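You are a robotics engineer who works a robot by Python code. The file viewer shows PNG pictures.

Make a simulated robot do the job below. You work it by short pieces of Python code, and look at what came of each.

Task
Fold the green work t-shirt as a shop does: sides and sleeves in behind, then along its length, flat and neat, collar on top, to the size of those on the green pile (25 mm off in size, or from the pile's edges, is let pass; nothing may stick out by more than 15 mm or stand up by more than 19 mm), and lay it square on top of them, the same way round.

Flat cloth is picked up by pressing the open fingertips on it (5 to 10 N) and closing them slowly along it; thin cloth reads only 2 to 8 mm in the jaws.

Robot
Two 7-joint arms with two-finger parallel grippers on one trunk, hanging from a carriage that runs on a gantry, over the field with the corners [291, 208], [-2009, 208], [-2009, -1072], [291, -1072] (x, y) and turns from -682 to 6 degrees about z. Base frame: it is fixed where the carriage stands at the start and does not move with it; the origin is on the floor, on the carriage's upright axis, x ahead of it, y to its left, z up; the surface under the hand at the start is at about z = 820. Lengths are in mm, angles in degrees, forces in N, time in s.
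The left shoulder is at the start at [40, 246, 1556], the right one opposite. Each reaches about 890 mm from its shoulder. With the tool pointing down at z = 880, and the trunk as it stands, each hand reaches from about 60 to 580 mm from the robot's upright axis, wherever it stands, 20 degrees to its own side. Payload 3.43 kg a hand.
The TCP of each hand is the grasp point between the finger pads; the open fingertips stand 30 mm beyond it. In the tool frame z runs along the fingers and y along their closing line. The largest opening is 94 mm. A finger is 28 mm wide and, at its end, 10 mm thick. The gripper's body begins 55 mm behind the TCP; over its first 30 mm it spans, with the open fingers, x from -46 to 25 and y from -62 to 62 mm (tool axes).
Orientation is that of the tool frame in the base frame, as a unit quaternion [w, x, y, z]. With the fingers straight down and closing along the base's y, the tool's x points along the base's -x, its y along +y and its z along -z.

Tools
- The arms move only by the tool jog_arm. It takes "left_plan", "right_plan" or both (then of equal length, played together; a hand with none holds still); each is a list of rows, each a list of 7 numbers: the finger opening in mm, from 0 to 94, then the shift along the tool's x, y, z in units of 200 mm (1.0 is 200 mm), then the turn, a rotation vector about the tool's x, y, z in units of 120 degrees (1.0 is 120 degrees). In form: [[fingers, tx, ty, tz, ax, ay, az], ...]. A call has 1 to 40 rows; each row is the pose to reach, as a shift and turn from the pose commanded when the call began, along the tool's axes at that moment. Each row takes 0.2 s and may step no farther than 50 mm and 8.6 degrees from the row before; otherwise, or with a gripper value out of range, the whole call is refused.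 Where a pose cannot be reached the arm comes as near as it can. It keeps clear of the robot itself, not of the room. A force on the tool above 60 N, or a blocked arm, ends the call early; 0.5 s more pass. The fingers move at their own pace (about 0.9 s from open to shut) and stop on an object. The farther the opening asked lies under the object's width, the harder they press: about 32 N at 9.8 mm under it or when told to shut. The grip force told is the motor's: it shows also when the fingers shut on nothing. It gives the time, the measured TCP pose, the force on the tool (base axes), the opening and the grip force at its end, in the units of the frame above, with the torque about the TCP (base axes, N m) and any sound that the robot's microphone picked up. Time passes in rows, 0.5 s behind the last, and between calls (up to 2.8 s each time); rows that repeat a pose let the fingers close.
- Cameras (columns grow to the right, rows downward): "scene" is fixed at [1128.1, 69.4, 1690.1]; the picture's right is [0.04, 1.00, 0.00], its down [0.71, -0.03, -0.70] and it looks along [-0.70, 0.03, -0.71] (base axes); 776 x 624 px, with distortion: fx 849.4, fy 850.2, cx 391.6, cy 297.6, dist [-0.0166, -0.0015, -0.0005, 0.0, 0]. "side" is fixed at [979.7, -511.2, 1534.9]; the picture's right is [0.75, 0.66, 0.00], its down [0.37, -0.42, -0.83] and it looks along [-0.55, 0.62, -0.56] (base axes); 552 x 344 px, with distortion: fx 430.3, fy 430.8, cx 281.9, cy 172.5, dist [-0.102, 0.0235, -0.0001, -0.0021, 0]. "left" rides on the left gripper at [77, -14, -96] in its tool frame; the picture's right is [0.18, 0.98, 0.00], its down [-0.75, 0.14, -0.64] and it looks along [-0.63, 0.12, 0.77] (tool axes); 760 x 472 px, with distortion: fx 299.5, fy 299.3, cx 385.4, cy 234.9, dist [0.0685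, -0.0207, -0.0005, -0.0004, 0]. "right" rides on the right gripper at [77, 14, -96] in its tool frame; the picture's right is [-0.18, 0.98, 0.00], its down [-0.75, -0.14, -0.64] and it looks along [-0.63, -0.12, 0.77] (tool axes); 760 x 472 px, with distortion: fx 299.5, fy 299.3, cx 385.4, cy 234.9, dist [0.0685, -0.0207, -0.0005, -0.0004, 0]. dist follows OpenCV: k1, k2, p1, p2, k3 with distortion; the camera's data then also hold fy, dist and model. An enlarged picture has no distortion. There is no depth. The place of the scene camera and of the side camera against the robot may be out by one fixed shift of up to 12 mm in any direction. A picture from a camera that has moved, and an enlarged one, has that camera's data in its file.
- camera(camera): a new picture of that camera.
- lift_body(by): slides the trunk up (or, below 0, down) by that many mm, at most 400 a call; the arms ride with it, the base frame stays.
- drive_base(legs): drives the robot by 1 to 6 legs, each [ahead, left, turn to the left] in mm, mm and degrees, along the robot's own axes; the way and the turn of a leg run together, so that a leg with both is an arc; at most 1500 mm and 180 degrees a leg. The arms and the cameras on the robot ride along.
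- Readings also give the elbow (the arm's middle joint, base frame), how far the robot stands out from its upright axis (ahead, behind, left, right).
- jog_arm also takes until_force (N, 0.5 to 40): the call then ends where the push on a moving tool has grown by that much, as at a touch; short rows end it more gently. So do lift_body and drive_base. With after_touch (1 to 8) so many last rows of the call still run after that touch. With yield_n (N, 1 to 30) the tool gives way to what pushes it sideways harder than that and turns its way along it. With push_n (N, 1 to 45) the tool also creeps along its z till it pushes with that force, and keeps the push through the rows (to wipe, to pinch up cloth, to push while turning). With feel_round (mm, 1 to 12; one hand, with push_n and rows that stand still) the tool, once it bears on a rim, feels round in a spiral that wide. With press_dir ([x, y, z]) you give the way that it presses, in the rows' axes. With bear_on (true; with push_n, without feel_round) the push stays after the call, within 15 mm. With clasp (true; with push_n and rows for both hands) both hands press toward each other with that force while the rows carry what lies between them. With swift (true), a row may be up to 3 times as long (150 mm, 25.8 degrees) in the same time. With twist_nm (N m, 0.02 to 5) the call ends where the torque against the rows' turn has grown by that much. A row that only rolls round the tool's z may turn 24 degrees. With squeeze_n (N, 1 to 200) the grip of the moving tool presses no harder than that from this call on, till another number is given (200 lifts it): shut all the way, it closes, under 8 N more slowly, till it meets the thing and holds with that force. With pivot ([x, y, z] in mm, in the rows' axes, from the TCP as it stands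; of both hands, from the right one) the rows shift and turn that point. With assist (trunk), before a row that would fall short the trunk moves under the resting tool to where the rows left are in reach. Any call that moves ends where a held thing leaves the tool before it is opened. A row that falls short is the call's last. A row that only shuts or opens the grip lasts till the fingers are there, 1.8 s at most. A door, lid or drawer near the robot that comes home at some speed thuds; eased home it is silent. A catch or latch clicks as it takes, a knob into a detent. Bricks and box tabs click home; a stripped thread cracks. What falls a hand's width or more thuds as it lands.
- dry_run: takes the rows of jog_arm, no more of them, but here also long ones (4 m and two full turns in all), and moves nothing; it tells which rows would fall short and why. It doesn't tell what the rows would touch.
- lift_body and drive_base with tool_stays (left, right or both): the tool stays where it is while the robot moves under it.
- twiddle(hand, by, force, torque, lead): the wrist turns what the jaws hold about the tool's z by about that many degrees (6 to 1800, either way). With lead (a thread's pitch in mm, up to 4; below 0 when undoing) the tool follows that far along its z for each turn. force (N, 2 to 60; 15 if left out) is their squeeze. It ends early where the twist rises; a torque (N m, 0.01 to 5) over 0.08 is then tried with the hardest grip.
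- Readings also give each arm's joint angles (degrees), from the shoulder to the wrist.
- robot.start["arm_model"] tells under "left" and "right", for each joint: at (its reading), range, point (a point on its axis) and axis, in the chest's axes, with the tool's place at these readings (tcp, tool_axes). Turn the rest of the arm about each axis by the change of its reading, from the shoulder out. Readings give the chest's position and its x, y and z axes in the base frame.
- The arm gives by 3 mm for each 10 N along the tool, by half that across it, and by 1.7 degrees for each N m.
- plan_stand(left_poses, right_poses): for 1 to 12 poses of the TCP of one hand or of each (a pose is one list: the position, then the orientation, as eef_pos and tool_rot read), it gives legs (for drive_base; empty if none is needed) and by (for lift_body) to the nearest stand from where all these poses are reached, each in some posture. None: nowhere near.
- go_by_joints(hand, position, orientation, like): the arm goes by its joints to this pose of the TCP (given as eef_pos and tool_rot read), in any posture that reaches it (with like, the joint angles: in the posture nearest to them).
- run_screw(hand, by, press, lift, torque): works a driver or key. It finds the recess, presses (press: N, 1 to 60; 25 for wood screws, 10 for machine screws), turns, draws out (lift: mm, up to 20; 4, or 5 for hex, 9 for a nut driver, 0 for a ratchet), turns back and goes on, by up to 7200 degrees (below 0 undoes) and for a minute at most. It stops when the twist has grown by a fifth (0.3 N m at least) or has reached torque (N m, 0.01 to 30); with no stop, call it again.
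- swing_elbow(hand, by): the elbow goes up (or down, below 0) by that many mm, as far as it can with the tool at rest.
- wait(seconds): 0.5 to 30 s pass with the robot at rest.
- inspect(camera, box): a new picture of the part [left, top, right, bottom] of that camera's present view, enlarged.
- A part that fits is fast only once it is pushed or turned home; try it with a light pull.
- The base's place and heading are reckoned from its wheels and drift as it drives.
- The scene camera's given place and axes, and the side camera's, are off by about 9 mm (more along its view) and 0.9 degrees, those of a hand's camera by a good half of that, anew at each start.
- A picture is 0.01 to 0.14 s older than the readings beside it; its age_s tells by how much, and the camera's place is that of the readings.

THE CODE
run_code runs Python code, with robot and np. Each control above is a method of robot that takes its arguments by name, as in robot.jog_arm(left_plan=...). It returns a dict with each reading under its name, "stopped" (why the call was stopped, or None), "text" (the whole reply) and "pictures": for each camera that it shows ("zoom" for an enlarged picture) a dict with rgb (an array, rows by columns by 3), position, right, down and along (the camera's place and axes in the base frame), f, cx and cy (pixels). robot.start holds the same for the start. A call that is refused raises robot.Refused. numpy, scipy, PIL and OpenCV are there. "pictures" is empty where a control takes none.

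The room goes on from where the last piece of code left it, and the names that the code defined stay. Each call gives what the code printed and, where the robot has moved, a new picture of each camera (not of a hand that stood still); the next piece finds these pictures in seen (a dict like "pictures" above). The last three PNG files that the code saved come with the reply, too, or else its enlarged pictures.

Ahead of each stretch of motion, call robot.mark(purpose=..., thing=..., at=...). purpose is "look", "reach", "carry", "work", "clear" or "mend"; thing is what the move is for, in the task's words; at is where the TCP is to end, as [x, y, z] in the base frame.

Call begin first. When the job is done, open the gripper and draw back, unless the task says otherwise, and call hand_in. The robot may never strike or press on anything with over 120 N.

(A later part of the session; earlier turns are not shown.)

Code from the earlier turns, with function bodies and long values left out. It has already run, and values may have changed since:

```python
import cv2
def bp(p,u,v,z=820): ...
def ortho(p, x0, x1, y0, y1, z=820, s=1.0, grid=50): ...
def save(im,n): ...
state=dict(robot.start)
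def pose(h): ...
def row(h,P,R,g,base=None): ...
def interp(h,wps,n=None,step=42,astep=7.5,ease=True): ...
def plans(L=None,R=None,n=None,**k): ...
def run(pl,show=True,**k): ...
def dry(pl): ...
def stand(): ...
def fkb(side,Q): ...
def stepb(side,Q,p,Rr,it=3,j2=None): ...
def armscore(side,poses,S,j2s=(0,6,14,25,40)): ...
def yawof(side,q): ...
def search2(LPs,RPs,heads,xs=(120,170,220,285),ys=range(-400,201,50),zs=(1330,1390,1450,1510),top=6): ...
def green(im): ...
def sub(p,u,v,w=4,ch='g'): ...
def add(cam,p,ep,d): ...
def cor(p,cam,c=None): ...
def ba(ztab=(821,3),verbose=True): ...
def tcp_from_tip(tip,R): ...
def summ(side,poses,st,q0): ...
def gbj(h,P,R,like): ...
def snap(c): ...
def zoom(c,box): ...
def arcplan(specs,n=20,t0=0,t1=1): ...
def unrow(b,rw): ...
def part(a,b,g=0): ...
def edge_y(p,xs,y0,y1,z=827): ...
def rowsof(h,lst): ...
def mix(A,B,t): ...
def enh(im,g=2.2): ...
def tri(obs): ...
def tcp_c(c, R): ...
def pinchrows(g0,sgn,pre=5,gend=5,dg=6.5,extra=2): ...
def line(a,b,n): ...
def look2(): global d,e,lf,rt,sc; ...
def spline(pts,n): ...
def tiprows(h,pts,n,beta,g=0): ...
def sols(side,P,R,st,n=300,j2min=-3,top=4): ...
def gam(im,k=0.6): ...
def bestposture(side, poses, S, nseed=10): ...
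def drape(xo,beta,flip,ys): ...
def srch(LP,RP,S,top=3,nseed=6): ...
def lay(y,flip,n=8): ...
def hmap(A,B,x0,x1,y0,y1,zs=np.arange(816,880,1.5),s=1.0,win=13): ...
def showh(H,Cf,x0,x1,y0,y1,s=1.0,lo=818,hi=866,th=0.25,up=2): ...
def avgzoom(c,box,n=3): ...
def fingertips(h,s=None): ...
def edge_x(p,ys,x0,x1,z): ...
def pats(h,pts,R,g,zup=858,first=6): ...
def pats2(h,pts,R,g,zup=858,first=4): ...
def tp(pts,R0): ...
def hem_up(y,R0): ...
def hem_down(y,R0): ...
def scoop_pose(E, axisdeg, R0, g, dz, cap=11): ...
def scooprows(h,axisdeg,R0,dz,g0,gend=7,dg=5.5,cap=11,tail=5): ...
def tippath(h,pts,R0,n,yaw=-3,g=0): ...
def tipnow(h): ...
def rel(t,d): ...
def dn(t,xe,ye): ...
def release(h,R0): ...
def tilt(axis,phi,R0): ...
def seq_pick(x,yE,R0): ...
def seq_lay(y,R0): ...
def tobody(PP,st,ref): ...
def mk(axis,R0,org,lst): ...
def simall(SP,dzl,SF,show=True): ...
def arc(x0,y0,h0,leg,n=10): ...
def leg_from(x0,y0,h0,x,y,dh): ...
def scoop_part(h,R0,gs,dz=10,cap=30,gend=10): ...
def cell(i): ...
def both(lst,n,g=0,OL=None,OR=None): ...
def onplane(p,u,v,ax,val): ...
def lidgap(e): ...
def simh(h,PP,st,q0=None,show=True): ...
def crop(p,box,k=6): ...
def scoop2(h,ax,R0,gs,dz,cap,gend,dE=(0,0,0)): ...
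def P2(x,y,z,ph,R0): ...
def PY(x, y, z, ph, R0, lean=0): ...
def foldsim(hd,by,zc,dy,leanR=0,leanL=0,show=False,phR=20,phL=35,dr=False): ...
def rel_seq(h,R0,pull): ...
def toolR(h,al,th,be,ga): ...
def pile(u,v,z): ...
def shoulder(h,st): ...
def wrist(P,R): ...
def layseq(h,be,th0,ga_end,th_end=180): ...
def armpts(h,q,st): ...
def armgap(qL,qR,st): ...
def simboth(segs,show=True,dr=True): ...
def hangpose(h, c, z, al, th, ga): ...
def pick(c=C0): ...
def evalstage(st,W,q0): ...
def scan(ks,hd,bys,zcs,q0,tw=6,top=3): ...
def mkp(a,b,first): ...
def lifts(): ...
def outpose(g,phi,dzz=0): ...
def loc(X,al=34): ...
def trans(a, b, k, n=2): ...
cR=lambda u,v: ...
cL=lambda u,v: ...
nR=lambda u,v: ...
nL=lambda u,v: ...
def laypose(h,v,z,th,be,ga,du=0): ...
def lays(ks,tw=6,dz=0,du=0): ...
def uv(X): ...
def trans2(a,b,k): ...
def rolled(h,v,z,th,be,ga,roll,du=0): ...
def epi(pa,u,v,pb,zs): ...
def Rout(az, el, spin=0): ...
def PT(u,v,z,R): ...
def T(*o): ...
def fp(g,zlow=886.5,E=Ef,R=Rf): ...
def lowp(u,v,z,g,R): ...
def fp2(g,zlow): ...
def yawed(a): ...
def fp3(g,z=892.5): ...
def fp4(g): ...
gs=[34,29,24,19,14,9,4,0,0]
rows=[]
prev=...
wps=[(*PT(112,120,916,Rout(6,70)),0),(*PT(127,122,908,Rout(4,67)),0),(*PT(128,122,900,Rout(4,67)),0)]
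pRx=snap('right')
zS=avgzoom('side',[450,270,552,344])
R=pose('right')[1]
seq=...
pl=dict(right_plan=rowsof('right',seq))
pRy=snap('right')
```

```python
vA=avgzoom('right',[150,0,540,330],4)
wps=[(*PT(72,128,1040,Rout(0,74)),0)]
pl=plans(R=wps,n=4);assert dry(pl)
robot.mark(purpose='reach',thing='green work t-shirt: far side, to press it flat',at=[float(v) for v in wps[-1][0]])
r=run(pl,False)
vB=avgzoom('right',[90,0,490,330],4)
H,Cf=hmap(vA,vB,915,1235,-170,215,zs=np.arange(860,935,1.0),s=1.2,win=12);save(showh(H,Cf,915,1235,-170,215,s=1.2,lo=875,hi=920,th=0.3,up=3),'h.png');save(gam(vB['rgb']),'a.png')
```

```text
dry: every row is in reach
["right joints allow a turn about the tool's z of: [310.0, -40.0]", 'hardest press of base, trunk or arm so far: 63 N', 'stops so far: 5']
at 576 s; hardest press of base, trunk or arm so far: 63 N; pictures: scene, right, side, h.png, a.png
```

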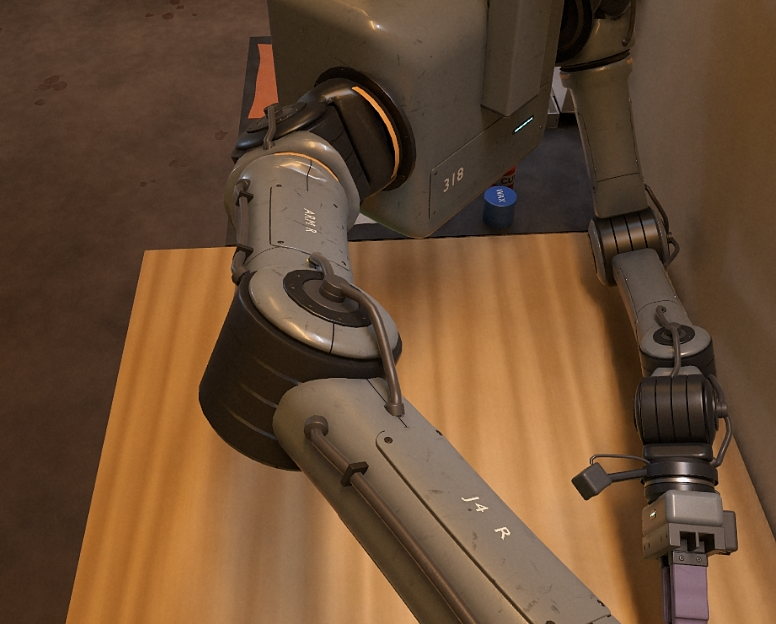

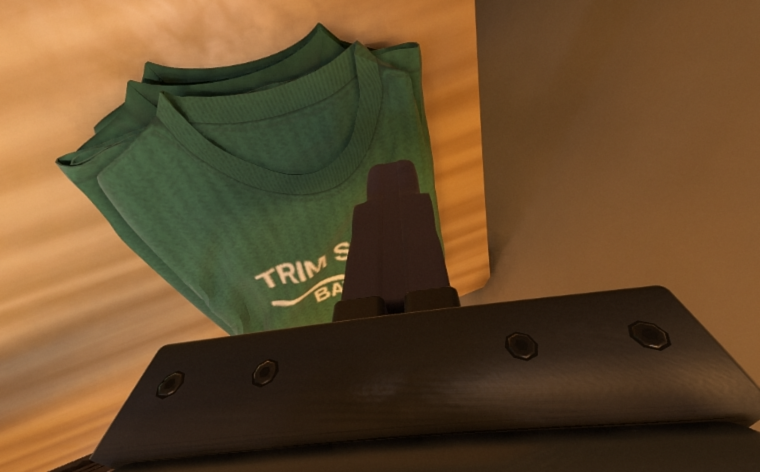

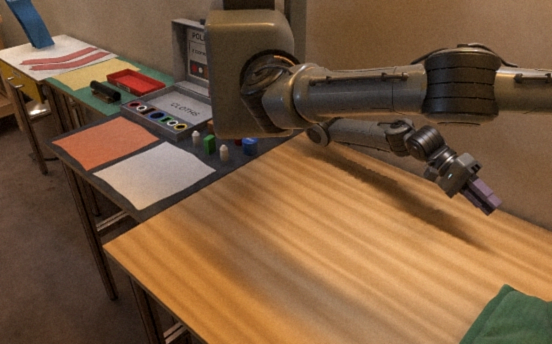

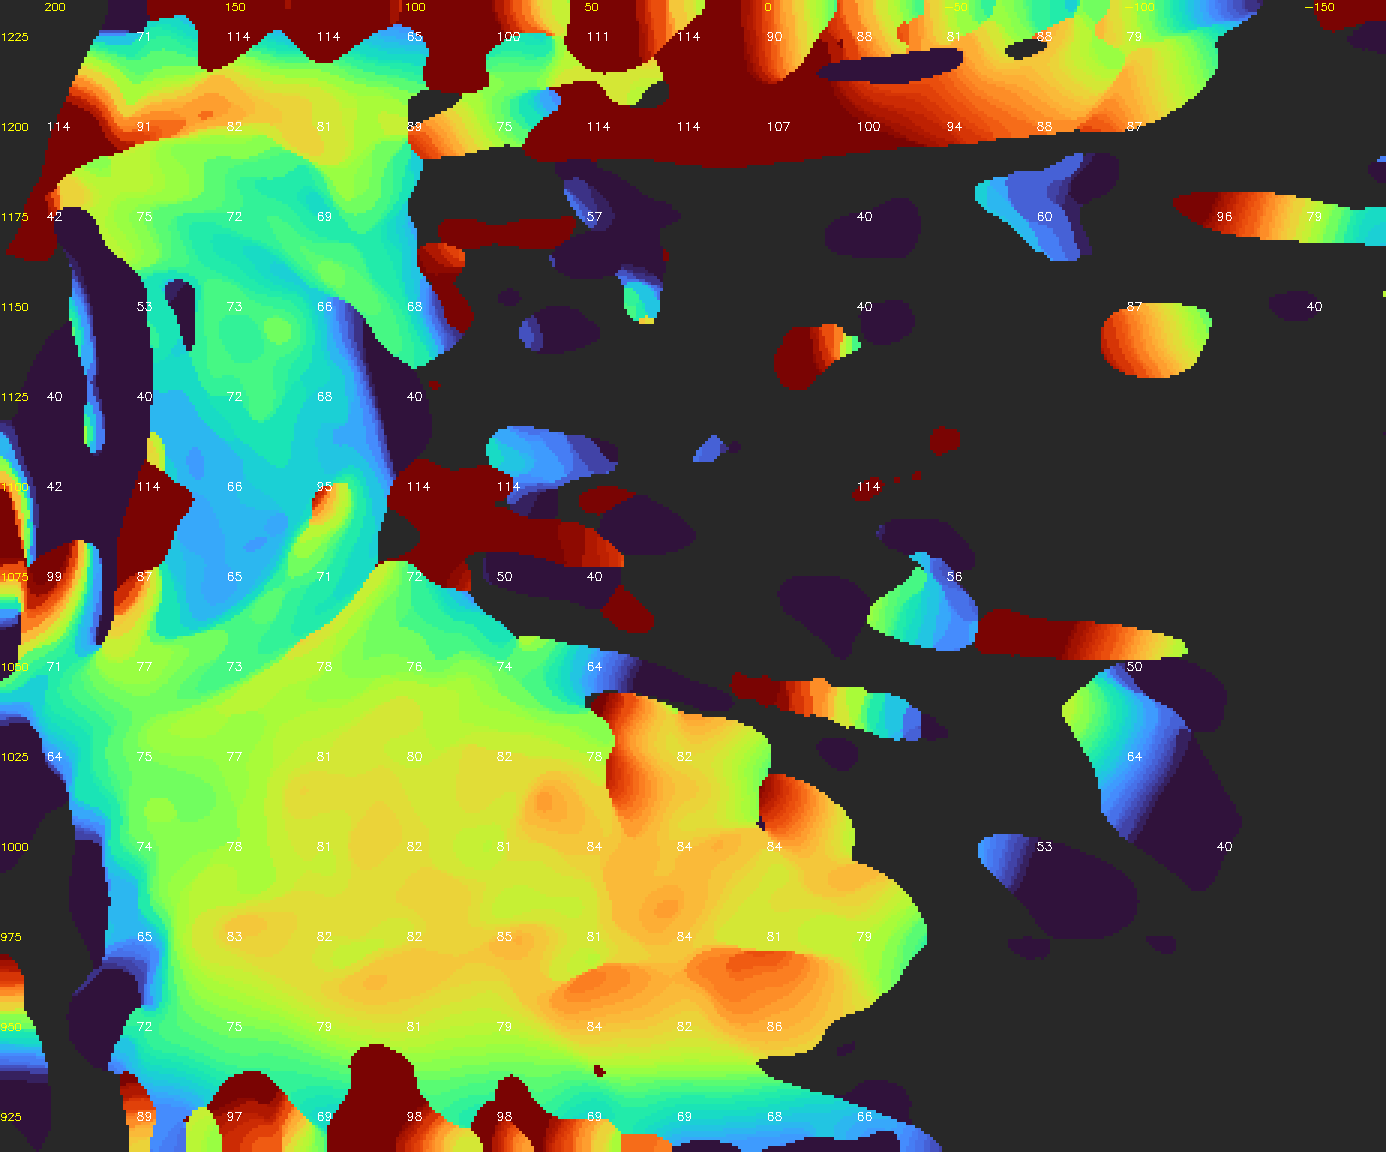

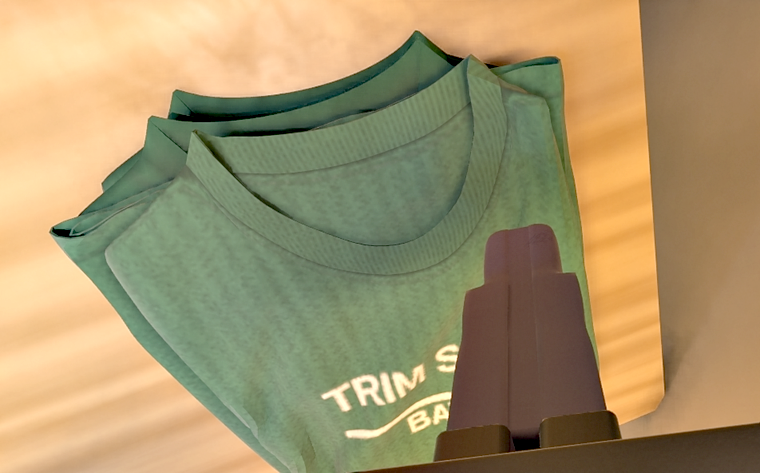

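```python
def patrows(pts,zup=918,first=5,g=14):
    # pts: (u,v,z,du,dv,az,el); z is that of the lowest fingertip edge
    def ps(u,v,z,az,el):
        R=Rout(az,el);return PT(u,v,z+(g/2+6)*abs(np.cos(np.radians(el))),R)
    u,v,z,du,dv,az,el=pts[0];out=interp('right',[(*ps(u,v,zup+6,az,el),g)],first);PP=[]
    for k,(u,v,z,du,dv,az,el) in enumerate(pts):
        if k:out.append(row('right',*ps(u,v,zup,az,el),g))
        out+=[row('right',*ps(u+du*f,v+dv*f,zz,az,el),g) for zz,f in((z+10,.3),(z,1),(z,1))];PP.append(ps(u,v,z,az,el))
        nx=pts[k+1] if k+1<len(pts) else pts[k]
        out.append(row('right',*ps(u+du+(nx[0]-u-du)*.25,v+dv+(nx[1]-v-dv)*.25,zup-3,az+(nx[5]-az)*.25,el+(nx[6]-el)*.25),g))
    return out,PP
F1=[(126,126,882,1,0,0,69),(126,88,881,1,0,-3,70),(126,50,881,1,0,-6,71),(126,12,881,0,0,-9,72),(127,-26,881,0,0,-12,72),(127,-64,881,0,0,-15,72),(128,-102,881,0,0,-18,72)]
F2=[(129,-136,882,0,0,-20,72),(129,-166,883,0,0,-22,72),(92,-166,881,0,0,-22,77),(54,-165,880,0,0,-22,82),(16,-164,880,0,0,-22,86),(-22,-163,880,0,0,-22,88),(-60,-162,880,0,0,-22,88)]
rows,PP=patrows(F1);print(len(rows),(np.linalg.norm(np.diff(np.array([[0]*7]+rows)[:,1:4],axis=0),axis=1)*200).max())
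_,PP2=patrows(F2);Q=simh('right',PP[::2]+PP2[::2],stand());dry({'right_plan':[row('right',P,R,14) for P,R in PP+PP2]})
```

```text
39 35.27208786797992
right [  98.   43. -135.   34.  -55.   19. -127.] err 0 elbow [ 830.   58. 1214.] lid 1009
right [ 101.   52. -135.   39.  -57.   17. -128.] err 0 elbow [ 832.    9. 1221.] lid 1030
right [ 103.   59. -136.   40.  -59.   17. -128.] err 0 elbow [ 829.  -32. 1222.] lid 1044
right [ 104.   64. -137.   38.  -59.   17. -130.] err 0 elbow [ 823.  -64. 1219.] lid 1053
right [ 104.   66. -138.   36.  -59.   18. -131.] err 0 elbow [ 820.  -74. 1216.] lid 1055
right [ 111.   73. -138.   42.  -65.   16. -134.] err 0 elbow [ 807. -112. 1221.] lid 1062
right [ 123.   84. -135.   57.  -79.    7. -135.] err 0 elbow [ 778. -168. 1213.] lid 1066
right [ 136.   89. -146.   67.  -83.    4. -130.] err 34 elbow [ 762. -191. 1198.] lid 1065
dry: right hand would fall short: row 13 (row 13: joint 5 at its end (1 is at the shoulder); short by 8.0 mm and 0.0 degrees; another posture of the arm reaches the last pose; with assist the robot looks for a place from which the rows are in reach)
at 576 s; hardest press of base, trunk or arm so far: 63 N; pictures: scene, side
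```

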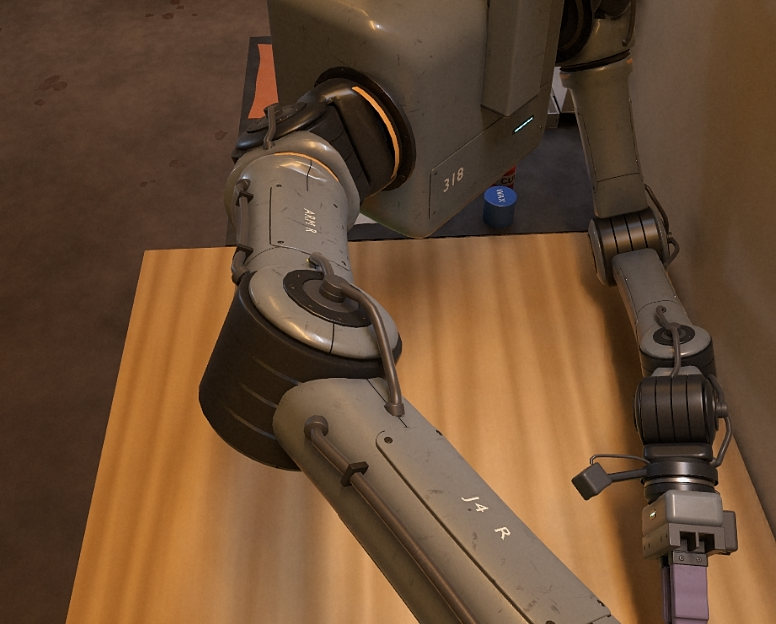

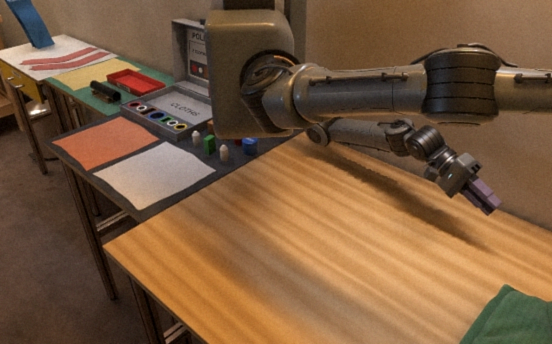

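```python
pl=dict(right_plan=rows);assert dry(pl)
robot.mark(purpose='work',thing='green work t-shirt: press the far side flat',at=[float(v) for v in PP[-1][0]+[0,0,34]])
r=run(pl);print(uv(tipnow('right')))
pRz=snap('right');save(gam(pRz['rgb']),'a.png');save(gam(ortho(pRz,1000,1280,-230,0,z=892,s=3,grid=25)),'c.png');print(uv(pRz['position']))
```

```text
dry: every row is in reach
t 584.3 stopped None base [285.1, 157.2, 46.6] chest [286.3, 157.8, 1201.0]
left [828.1, 341.0, 949.0] [0.37, -0.537, 0.621, -0.433] F [-1.3, -1.2, 0.7] open 15.1 grip 0.1 q [27.5, -9.3, -49.5, 87.1, -14.6, -39.7, 111.8]
right [1184.7, -73.9, 947.8] [0.13, 0.817, 0.554, 0.09] F [-0.5, -1.1, -1.4] open 14.0 grip 0.1 q [104.7, 64.8, -126.4, 35.2, -66.9, 10.7, -137.6]
["right joints allow a turn about the tool's z of: [340.0, -40.0]", 'hardest press of base, trunk or arm so far: 63 N', 'stops so far: 5']
[ 129. -102.  919.]
[ 124.  -23. 1037.]
at 584 s; hardest press of base, trunk or arm so far: 63 N; pictures: scene, right, side, a.png, c.png
```

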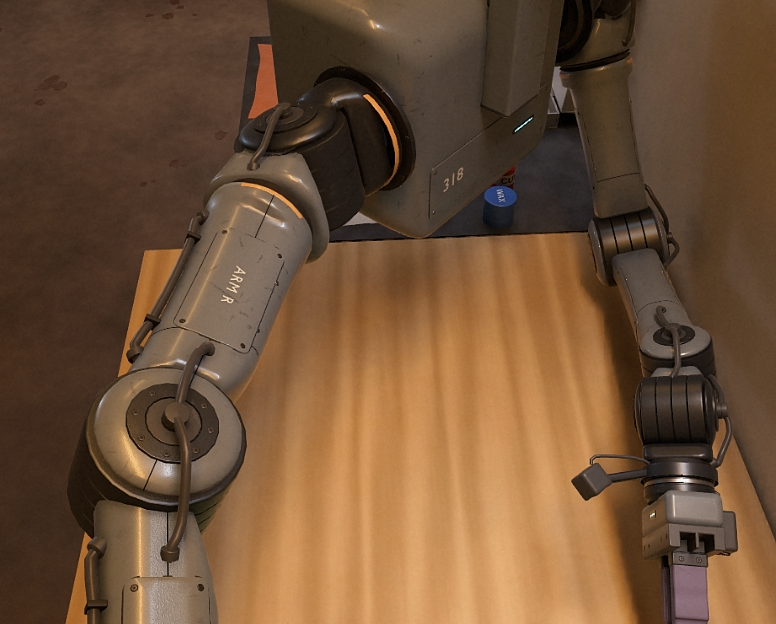

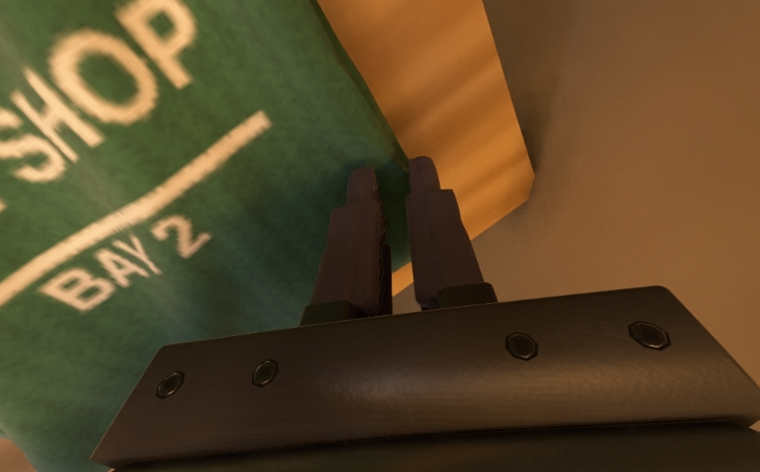

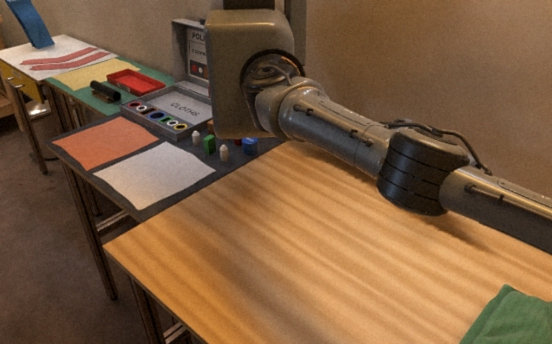

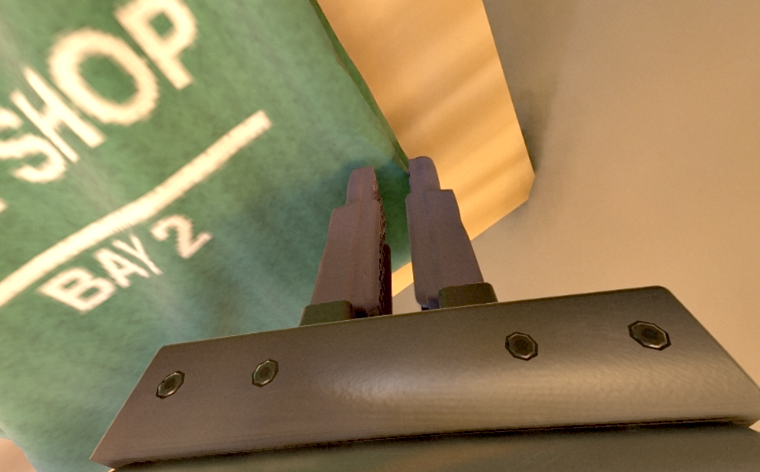

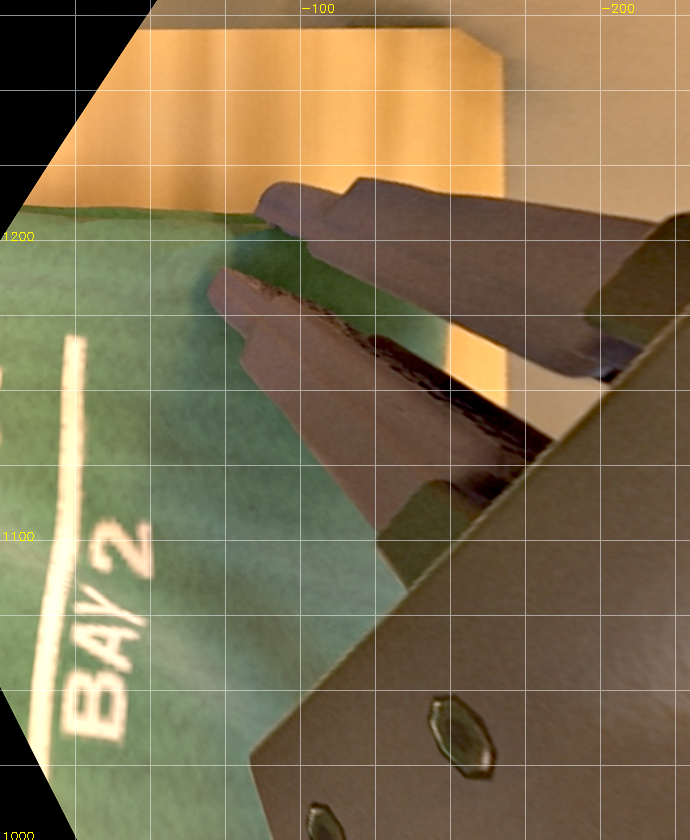

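```python
F2=[(129,-132,882,0,0,-20,72),(129,-160,883,0,0,-22,72),(92,-160,881,0,0,-22,76),(54,-160,880,0,0,-22,79),(16,-160,880,0,0,-22,81),(-22,-160,880,0,0,-22,81),(-60,-160,880,0,0,-22,78)]
rows,PP=patrows(F2,first=2);print(len(rows),(np.linalg.norm(np.diff(np.array([[0]*7]+rows)[:,1:4],axis=0),axis=1)*200).max())
pl=dict(right_plan=rows)
if dry(pl):
    robot.mark(purpose='work',thing='green work t-shirt: press the fold flat',at=[float(v) for v in PP[-1][0]+[0,0,34]])
    r=run(pl);print(uv(tipnow('right')),state['right_elbow'])
    pRz=snap('right');save(gam(pRz['rgb']),'a.png');save(gam(ortho(pRz,880,1200,-230,0,z=892,s=3,grid=25)),'c.png');print(uv(pRz['position']))
```

```text
36 36.46246486650567
dry: right hand would fall short: row 22, 26, 27 (row 22: joint 5 at its end (1 is at the shoulder); short by 5.0 mm and 0.0 degrees; another posture of the arm reaches the last pose; with assist the robot looks for a place from which the rows are in reach)
at 584 s; hardest press of base, trunk or arm so far: 63 N; pictures: scene, side
```

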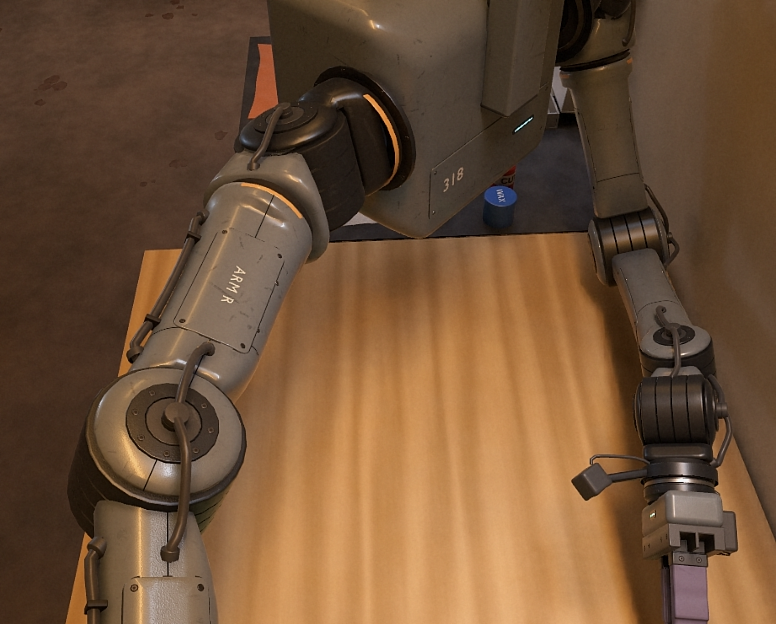

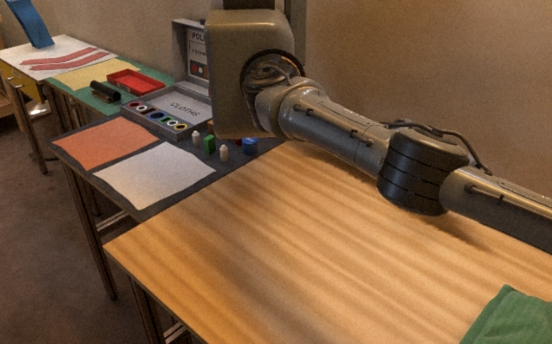

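```python
F2=[(129,-132,882,0,0,-20,72),(129,-160,883,0,0,-22,72),(92,-160,881,0,0,-22,73),(54,-160,880,0,0,-22,74),(16,-160,880,0,0,-22,74)]
rows,PP=patrows(F2,first=2)
pl=dict(right_plan=rows)
if dry(pl):
    robot.mark(purpose='work',thing='green work t-shirt: press the fold flat',at=[float(v) for v in PP[-1][0]+[0,0,34]])
    r=run(pl);print(uv(tipnow('right')),state['right_elbow'])
    pRz=snap('right');save(gam(ortho(pRz,880,1200,-230,0,z=892,s=3,grid=25)),'c.png');print(uv(pRz['position']))
```

```text
dry: every row is in reach
t 590.8 stopped None base [285.0, 157.2, 46.6] chest [286.5, 157.7, 1201.4]
left [828.3, 340.9, 949.0] [0.371, -0.537, 0.621, -0.434] F [-1.9, -0.8, 0.8] open 15.1 grip 0.0 q [27.4, -9.4, -49.3, 87.1, -14.6, -39.7, 111.5]
right [1070.2, -123.8, 948.4] [0.12, 0.841, 0.523, 0.072] F [1.3, -1.5, -1.7] open 14.0 grip 0.1 q [104.8, 93.5, -102.1, 74.2, -82.6, -14.6, -127.9]
["right joints allow a turn about the tool's z of: [300.0, -40.0]", 'hardest press of base, trunk or arm so far: 63 N', 'stops so far: 5']
[  17. -160.  920.] [747.0, -209.0, 1198.0]
[  23.  -82. 1038.]
at 591 s; hardest press of base, trunk or arm so far: 63 N; pictures: scene, right, side, c.png
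```

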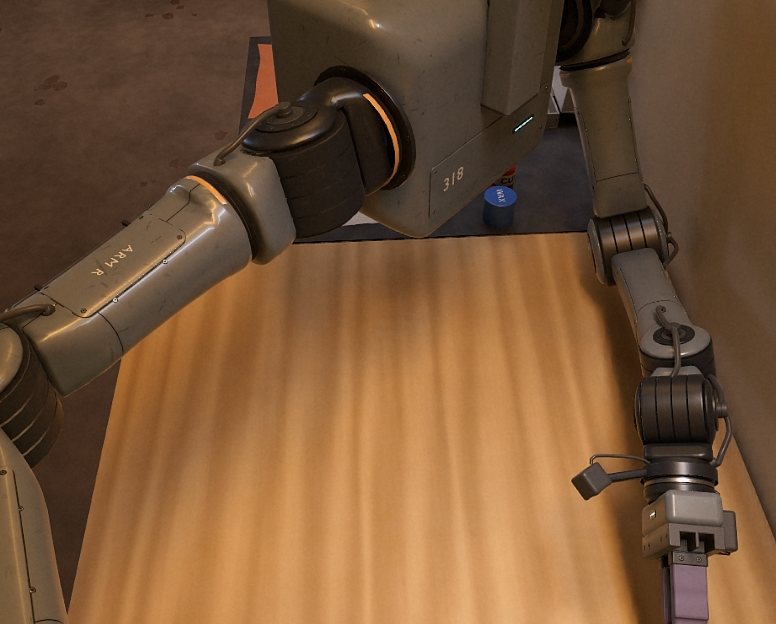

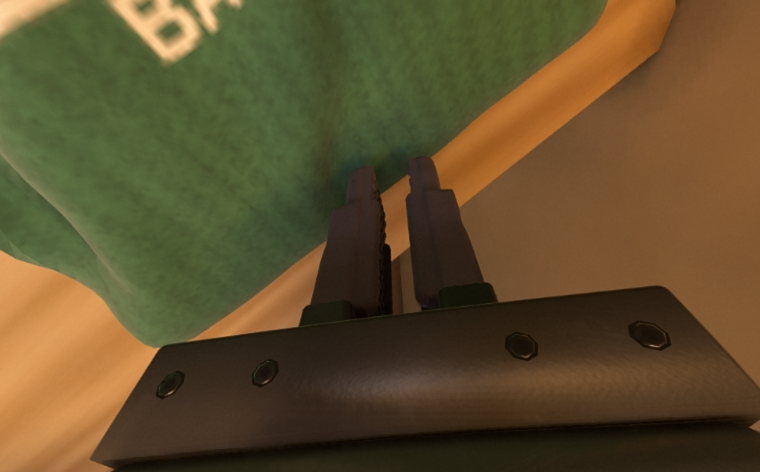

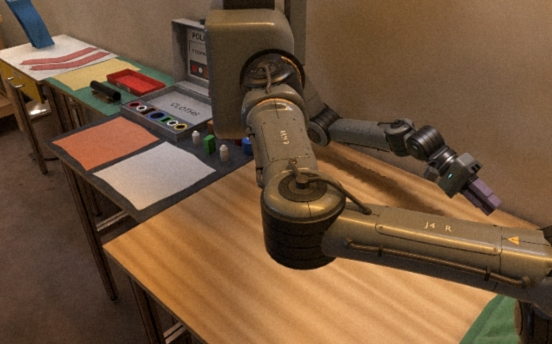

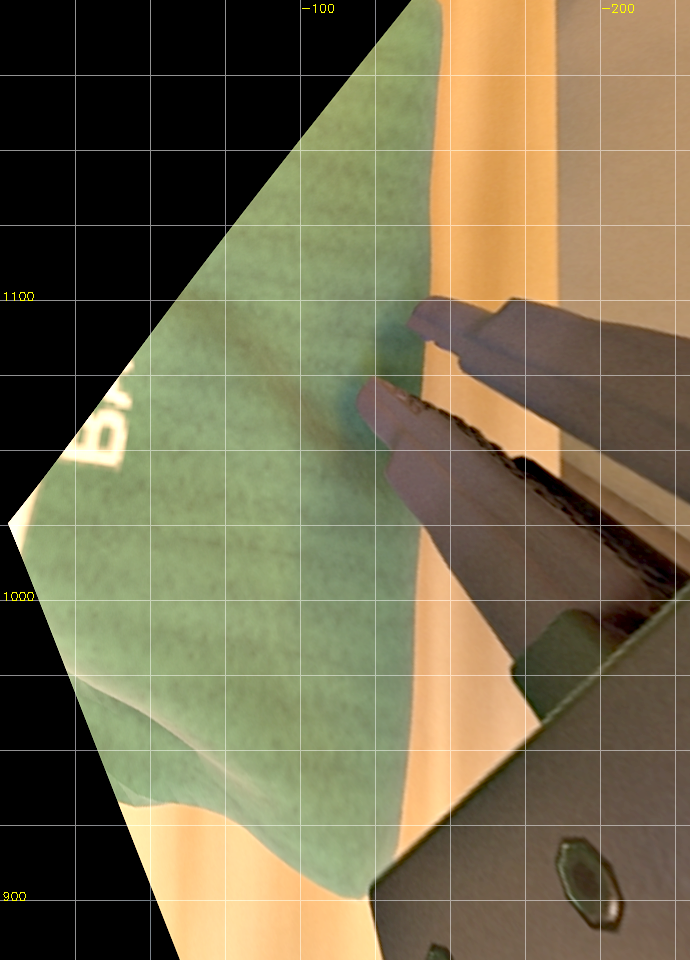

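```python
import inspect as _i
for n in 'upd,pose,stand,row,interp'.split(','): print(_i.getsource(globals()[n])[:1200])
a=snap('left');b=snap('right');s=snap('scene');sd=snap('side')
save(cv2.resize(gam(b['rgb']),None,fx=1.6,fy=1.6,interpolation=cv2.INTER_CUBIC),'a.png');save(cv2.resize(gam(a['rgb']),None,fx=1.6,fy=1.6,interpolation=cv2.INTER_CUBIC),'b.png')
save(np.vstack([s['rgb'],np.pad(sd['rgb'],((0,0),(0,224),(0,0)))]),'c.png')
print(state)
```

```text
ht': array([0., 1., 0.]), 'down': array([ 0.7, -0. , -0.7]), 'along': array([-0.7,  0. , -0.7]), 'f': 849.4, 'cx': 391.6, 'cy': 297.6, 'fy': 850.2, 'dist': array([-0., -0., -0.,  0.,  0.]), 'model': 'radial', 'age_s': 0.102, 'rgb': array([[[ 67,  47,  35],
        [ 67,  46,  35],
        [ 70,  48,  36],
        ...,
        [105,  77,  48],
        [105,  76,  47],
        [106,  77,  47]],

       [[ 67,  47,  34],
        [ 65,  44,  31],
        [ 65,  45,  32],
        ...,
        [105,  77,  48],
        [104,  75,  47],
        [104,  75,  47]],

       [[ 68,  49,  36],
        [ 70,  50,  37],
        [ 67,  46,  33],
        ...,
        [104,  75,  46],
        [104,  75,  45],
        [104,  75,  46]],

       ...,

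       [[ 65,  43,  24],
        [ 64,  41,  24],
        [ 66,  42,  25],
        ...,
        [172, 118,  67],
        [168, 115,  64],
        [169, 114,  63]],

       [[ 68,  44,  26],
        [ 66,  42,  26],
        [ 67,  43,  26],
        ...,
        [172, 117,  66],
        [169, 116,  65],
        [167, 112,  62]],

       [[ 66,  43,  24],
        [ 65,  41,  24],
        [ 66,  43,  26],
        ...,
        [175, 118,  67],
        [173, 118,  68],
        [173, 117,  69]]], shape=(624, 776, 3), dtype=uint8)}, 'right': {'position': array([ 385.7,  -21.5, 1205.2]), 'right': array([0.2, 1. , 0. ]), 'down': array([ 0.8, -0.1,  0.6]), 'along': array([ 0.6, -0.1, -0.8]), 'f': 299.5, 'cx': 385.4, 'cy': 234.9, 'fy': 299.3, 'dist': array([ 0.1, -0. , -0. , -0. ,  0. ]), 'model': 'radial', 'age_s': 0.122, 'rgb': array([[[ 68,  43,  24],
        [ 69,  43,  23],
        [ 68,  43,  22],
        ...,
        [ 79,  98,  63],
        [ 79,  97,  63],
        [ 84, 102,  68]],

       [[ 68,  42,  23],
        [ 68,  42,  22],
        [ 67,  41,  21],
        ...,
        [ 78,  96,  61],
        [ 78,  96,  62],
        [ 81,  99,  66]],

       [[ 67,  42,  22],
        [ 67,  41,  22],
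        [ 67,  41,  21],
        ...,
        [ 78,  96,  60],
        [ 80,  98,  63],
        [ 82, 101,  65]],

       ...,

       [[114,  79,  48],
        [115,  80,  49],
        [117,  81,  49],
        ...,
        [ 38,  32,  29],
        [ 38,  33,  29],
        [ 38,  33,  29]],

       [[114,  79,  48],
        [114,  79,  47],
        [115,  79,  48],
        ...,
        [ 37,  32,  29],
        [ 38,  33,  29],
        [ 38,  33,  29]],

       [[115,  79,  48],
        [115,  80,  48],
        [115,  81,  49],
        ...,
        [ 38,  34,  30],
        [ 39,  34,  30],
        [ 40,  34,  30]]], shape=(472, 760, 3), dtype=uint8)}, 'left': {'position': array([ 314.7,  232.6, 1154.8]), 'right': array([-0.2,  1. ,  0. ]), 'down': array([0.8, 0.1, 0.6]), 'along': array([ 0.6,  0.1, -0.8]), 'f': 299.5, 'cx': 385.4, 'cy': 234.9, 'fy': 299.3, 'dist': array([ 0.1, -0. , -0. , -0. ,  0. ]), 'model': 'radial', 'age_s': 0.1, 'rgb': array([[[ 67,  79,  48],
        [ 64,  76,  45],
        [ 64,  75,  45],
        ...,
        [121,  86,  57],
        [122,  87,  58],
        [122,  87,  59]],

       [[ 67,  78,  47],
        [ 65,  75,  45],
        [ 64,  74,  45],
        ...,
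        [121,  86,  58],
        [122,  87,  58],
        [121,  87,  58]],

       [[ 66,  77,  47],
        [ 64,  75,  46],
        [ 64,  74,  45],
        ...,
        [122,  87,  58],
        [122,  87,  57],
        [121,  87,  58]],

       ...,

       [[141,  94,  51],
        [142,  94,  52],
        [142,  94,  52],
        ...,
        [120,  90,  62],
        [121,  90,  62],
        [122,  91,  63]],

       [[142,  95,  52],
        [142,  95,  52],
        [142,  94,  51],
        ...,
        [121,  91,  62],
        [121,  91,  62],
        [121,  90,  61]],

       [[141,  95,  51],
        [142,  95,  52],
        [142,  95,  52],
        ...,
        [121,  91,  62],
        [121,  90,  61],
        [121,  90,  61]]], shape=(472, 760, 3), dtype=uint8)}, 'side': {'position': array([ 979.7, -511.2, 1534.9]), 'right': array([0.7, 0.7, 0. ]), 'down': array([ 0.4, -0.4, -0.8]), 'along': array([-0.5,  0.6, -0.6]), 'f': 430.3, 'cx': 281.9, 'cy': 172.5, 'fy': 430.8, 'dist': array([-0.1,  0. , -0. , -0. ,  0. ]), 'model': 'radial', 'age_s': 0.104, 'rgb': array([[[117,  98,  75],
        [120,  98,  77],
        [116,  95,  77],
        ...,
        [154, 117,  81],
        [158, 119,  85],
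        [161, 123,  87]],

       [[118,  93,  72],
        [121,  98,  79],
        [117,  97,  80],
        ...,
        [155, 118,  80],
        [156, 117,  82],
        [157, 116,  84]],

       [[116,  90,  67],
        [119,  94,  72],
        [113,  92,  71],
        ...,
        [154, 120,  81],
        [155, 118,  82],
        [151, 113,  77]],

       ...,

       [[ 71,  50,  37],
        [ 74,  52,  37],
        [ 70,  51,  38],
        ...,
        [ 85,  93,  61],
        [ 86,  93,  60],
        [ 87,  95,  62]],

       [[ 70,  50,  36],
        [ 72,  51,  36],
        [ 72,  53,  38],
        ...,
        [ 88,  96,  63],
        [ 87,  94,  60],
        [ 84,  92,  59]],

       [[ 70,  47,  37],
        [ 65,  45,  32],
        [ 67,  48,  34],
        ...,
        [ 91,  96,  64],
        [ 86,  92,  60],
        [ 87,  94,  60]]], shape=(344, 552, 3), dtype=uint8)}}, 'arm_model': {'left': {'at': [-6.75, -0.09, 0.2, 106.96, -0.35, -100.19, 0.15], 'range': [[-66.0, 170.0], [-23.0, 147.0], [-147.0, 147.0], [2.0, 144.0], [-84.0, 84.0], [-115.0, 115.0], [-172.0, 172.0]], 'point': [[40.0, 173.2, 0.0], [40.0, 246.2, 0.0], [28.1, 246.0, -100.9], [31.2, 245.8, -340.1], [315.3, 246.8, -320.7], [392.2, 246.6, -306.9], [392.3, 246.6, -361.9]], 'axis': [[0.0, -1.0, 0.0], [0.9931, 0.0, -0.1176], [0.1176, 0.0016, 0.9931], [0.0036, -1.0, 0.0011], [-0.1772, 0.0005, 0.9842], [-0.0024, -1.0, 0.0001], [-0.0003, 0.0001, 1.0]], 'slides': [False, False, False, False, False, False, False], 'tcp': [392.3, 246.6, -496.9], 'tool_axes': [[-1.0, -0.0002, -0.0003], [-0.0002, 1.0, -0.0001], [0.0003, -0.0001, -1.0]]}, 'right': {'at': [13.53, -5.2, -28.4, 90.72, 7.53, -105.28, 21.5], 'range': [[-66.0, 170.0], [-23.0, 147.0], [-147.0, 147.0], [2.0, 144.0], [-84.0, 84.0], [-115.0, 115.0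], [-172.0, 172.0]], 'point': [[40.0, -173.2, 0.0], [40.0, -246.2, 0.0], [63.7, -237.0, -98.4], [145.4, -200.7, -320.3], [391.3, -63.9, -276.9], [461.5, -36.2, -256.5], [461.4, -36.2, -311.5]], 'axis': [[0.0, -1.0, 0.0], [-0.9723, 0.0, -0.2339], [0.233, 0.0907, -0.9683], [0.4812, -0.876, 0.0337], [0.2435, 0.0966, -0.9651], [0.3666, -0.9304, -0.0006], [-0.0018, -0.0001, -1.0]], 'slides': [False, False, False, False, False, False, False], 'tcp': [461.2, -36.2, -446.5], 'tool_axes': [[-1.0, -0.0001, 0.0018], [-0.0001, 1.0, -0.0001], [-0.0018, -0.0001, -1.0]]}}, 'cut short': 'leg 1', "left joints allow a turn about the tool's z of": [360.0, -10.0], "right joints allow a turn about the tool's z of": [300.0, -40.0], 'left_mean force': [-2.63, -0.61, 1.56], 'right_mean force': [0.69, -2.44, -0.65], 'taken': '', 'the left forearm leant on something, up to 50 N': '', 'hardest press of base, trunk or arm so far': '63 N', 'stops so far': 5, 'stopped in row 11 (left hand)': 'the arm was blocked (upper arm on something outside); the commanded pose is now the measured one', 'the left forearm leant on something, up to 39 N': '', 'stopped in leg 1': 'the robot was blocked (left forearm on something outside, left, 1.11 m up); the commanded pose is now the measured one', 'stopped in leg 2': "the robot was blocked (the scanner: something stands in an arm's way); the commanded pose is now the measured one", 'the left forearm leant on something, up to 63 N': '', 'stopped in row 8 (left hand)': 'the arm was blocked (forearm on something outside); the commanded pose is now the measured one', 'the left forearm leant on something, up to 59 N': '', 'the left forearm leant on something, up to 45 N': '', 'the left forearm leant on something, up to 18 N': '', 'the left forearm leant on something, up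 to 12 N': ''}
at 591 s; hardest press of base, trunk or arm so far: 63 N; pictures: a.png, b.png, c.png
```

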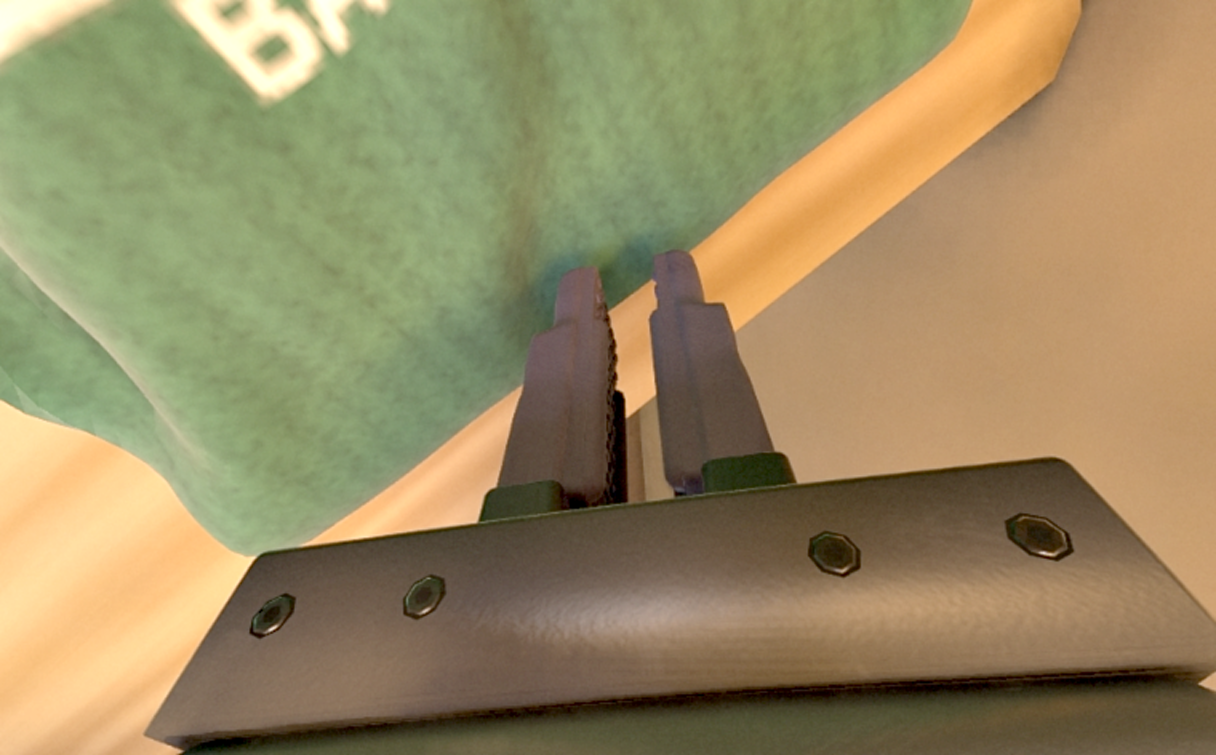

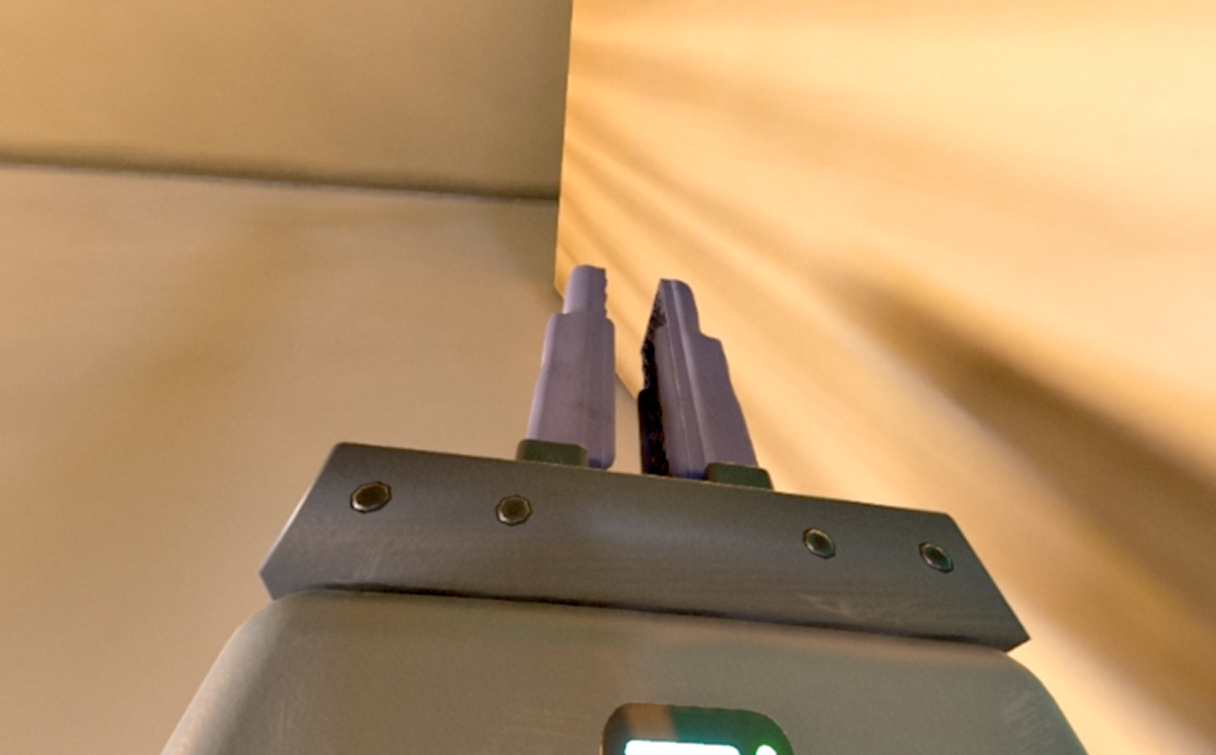

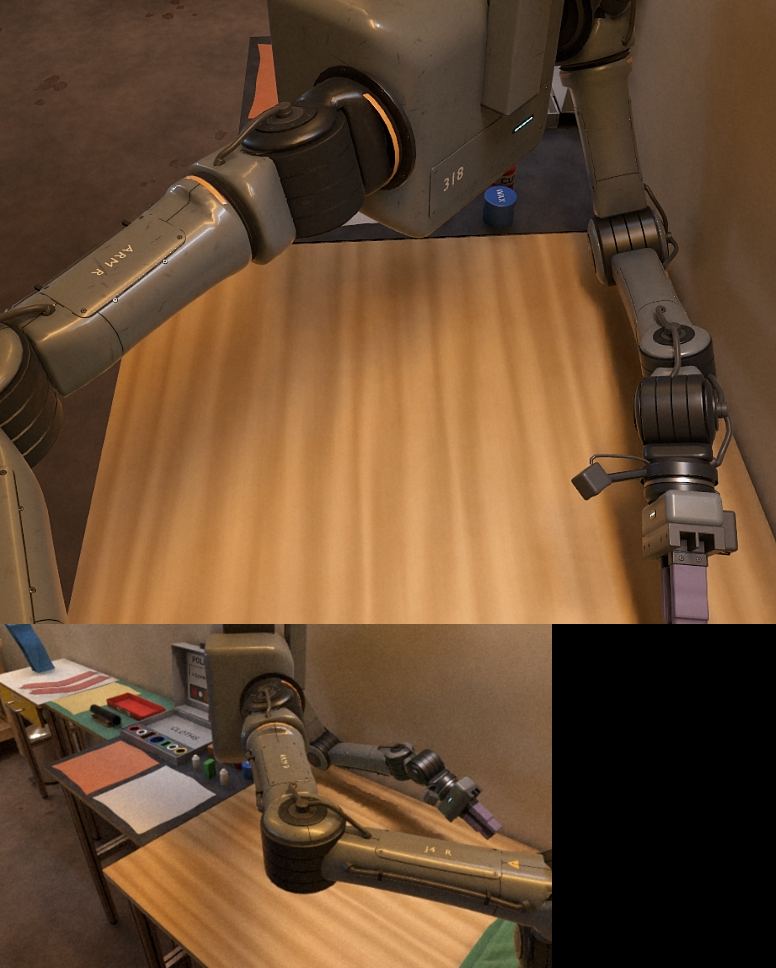

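```python
print(stand(), state['left_joint angles'], state['right_joint angles'])
qL=state['left_joint angles']
for st in [(288,150,25),(288,120,25),(288,100,20),(288,60,20),(288,150,35),(288,100,30)]:
    s=(*st,stand()[3]);t,Rt,p=armpts('left',qL,s);print(st,'tcpL',t.round(),'elb',p[3].round(),'lid',round(lidgap(p[3])),'uv',uv(t))
for st in [(288,150,25),(288,100,20),(288,150,35)]:
    s=(*st,stand()[3]);print(st)
    PP=[pose('right')]+[PT(u,v,884,Rout(az,el)) for u,v,az,el in[(-22,-160,-30,70),(-60,-160,-30,70),(-95,-160,-30,70),(-128,-160,-30,70),(-128,-120,-20,70),(-128,-60,-10,70),(-128,0,0,70),(-128,80,0,70),(-128,140,0,70)]]
    simh('right',PP,s)
```

```text
(286.5, 157.7, 46.6, 1201.4) [27.4, -9.4, -49.3, 87.1, -14.6, -39.7, 111.5] [104.8, 93.5, -102.1, 74.2, -82.6, -14.6, -127.9]
(288, 150, 25) tcpL [859. 123. 949.] elb [408. 391. 918.] lid 514 uv [-218.   75.  949.]
(288, 120, 25) tcpL [859.  93. 949.] elb [408. 361. 918.] lid 516 uv [-216.   45.  949.]
(288, 100, 20) tcpL [855.  24. 949.] elb [428. 329. 918.] lid 541 uv [-216.  -25.  949.]
(288, 60, 20) tcpL [855. -16. 949.] elb [428. 289. 918.] lid 549 uv [-213.  -65.  949.]
(288, 150, 35) tcpL [855. 223. 949.] elb [364. 408. 918.] lid 469 uv [-229.  174.  949.]
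(288, 100, 30) tcpL [860. 123. 949.] elb [386. 350. 918.] lid 496 uv [-218.   75.  949.]
(288, 150, 25)
right [  98.   54. -104.   56.  -76.   -5. -127.] err 0 elbow [ 740. -192. 1224.] lid 1050
right [  94.   60. -104.   73.  -75.  -14. -109.] err 0 elbow [ 723. -226. 1209.] lid 1056
right [  95.   65. -103.   84.  -77.  -17. -103.] err 0 elbow [ 707. -251. 1209.] lid 1059
right [  95.   69. -103.   93.  -79.  -18.  -97.] err 0 elbow [ 693. -270. 1208.] lid 1060
right [  96.   72. -103.  102.  -82.  -20.  -92.] err 0 elbow [ 680. -285. 1207.] lid 1060
right [  95.   70. -103.  103.  -79.  -20.  -98.] err 0 elbow [ 691. -272. 1208.] lid 1060
right [  95.   63. -102.  103.  -77.  -19. -103.] err 0 elbow [ 713. -242. 1210.] lid 1058
right [  94.   57. -102.  100.  -75.  -18. -109.] err 0 elbow [ 732. -209. 1211.] lid 1053
right [  94.   44. -101.   92.  -76.  -17. -103.] err 0 elbow [ 759. -136. 1212.] lid 1033
right [  93.   34. -101.   84.  -77.  -16. -101.] err 0 elbow [ 768.  -78. 1211.] lid 1011
(288, 100, 20)
right [  96.   38. -105.   47.  -76.   -2. -125.] err 0 elbow [ 740. -195. 1224.] lid 1052
right [  93.   45. -104.   66.  -75.  -13. -106.] err 0 elbow [ 729. -235. 1209.] lid 1066
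right [  94.   50. -103.   78.  -78.  -15.  -99.] err 0 elbow [ 718. -262. 1210.] lid 1074
right [  94.   54. -102.   88.  -80.  -17.  -92.] err 0 elbow [ 708. -282. 1211.] lid 1079
right [  94.   57. -102.   96.  -83.  -19.  -87.] err 0 elbow [ 699. -297. 1210.] lid 1082
right [  94.   54. -102.   97.  -80.  -19.  -93.] err 0 elbow [ 708. -281. 1211.] lid 1079
right [  94.   48. -101.   95.  -78.  -18.  -99.] err 0 elbow [ 724. -247. 1211.] lid 1070
right [  93.   41. -101.   91.  -75.  -17. -107.] err 0 elbow [ 737. -210. 1212.] lid 1057
right [  93.   28. -101.   80.  -76.  -15. -104.] err 0 elbow [ 750. -133. 1211.] lid 1024
right [  92.   17. -101.   68.  -76.  -14. -105.] err 0 elbow [ 747.  -71. 1209.] lid 989
(288, 150, 35)
right [ 101.   73. -104.   67.  -79.   -9. -125.] err 0 elbow [ 748. -212. 1218.] lid 1068
right [  97.   78. -105.   82.  -76.  -17. -107.] err 0 elbow [ 731. -238. 1206.] lid 1068
right [  98.   83. -105.   93.  -79.  -19. -102.] err 0 elbow [ 713. -259. 1203.] lid 1067
right [  98.   87. -105.  101.  -81.  -21.  -97.] err 0 elbow [ 697. -275. 1201.] lid 1066
right [  99.   90. -105.  109.  -83.  -22.  -92.] err 1 elbow [ 681. -289. 1198.] lid 1063
right [ 111.   87. -118.  111.  -80.  -21.  -98.] err 0 elbow [ 696. -276. 1205.] lid 1066
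right [ 110.   79. -119.  111.  -76.  -20. -101.] err 0 elbow [ 723. -246. 1217.] lid 1069
right [ 108.   72. -118.  110.  -73.  -18. -105.] err 0 elbow [ 748. -211. 1228.] lid 1068
right [ 105.   58. -117.  104.  -72.  -15.  -97.] err 0 elbow [ 782. -137. 1241.] lid 1056
right [ 103.   48. -115.   97.  -73.  -13.  -93.] err 0 elbow [ 796.  -78. 1244.] lid 1039
at 591 s; hardest press of base, trunk or arm so far: 63 N; pictures: none, as the robot has not moved
```

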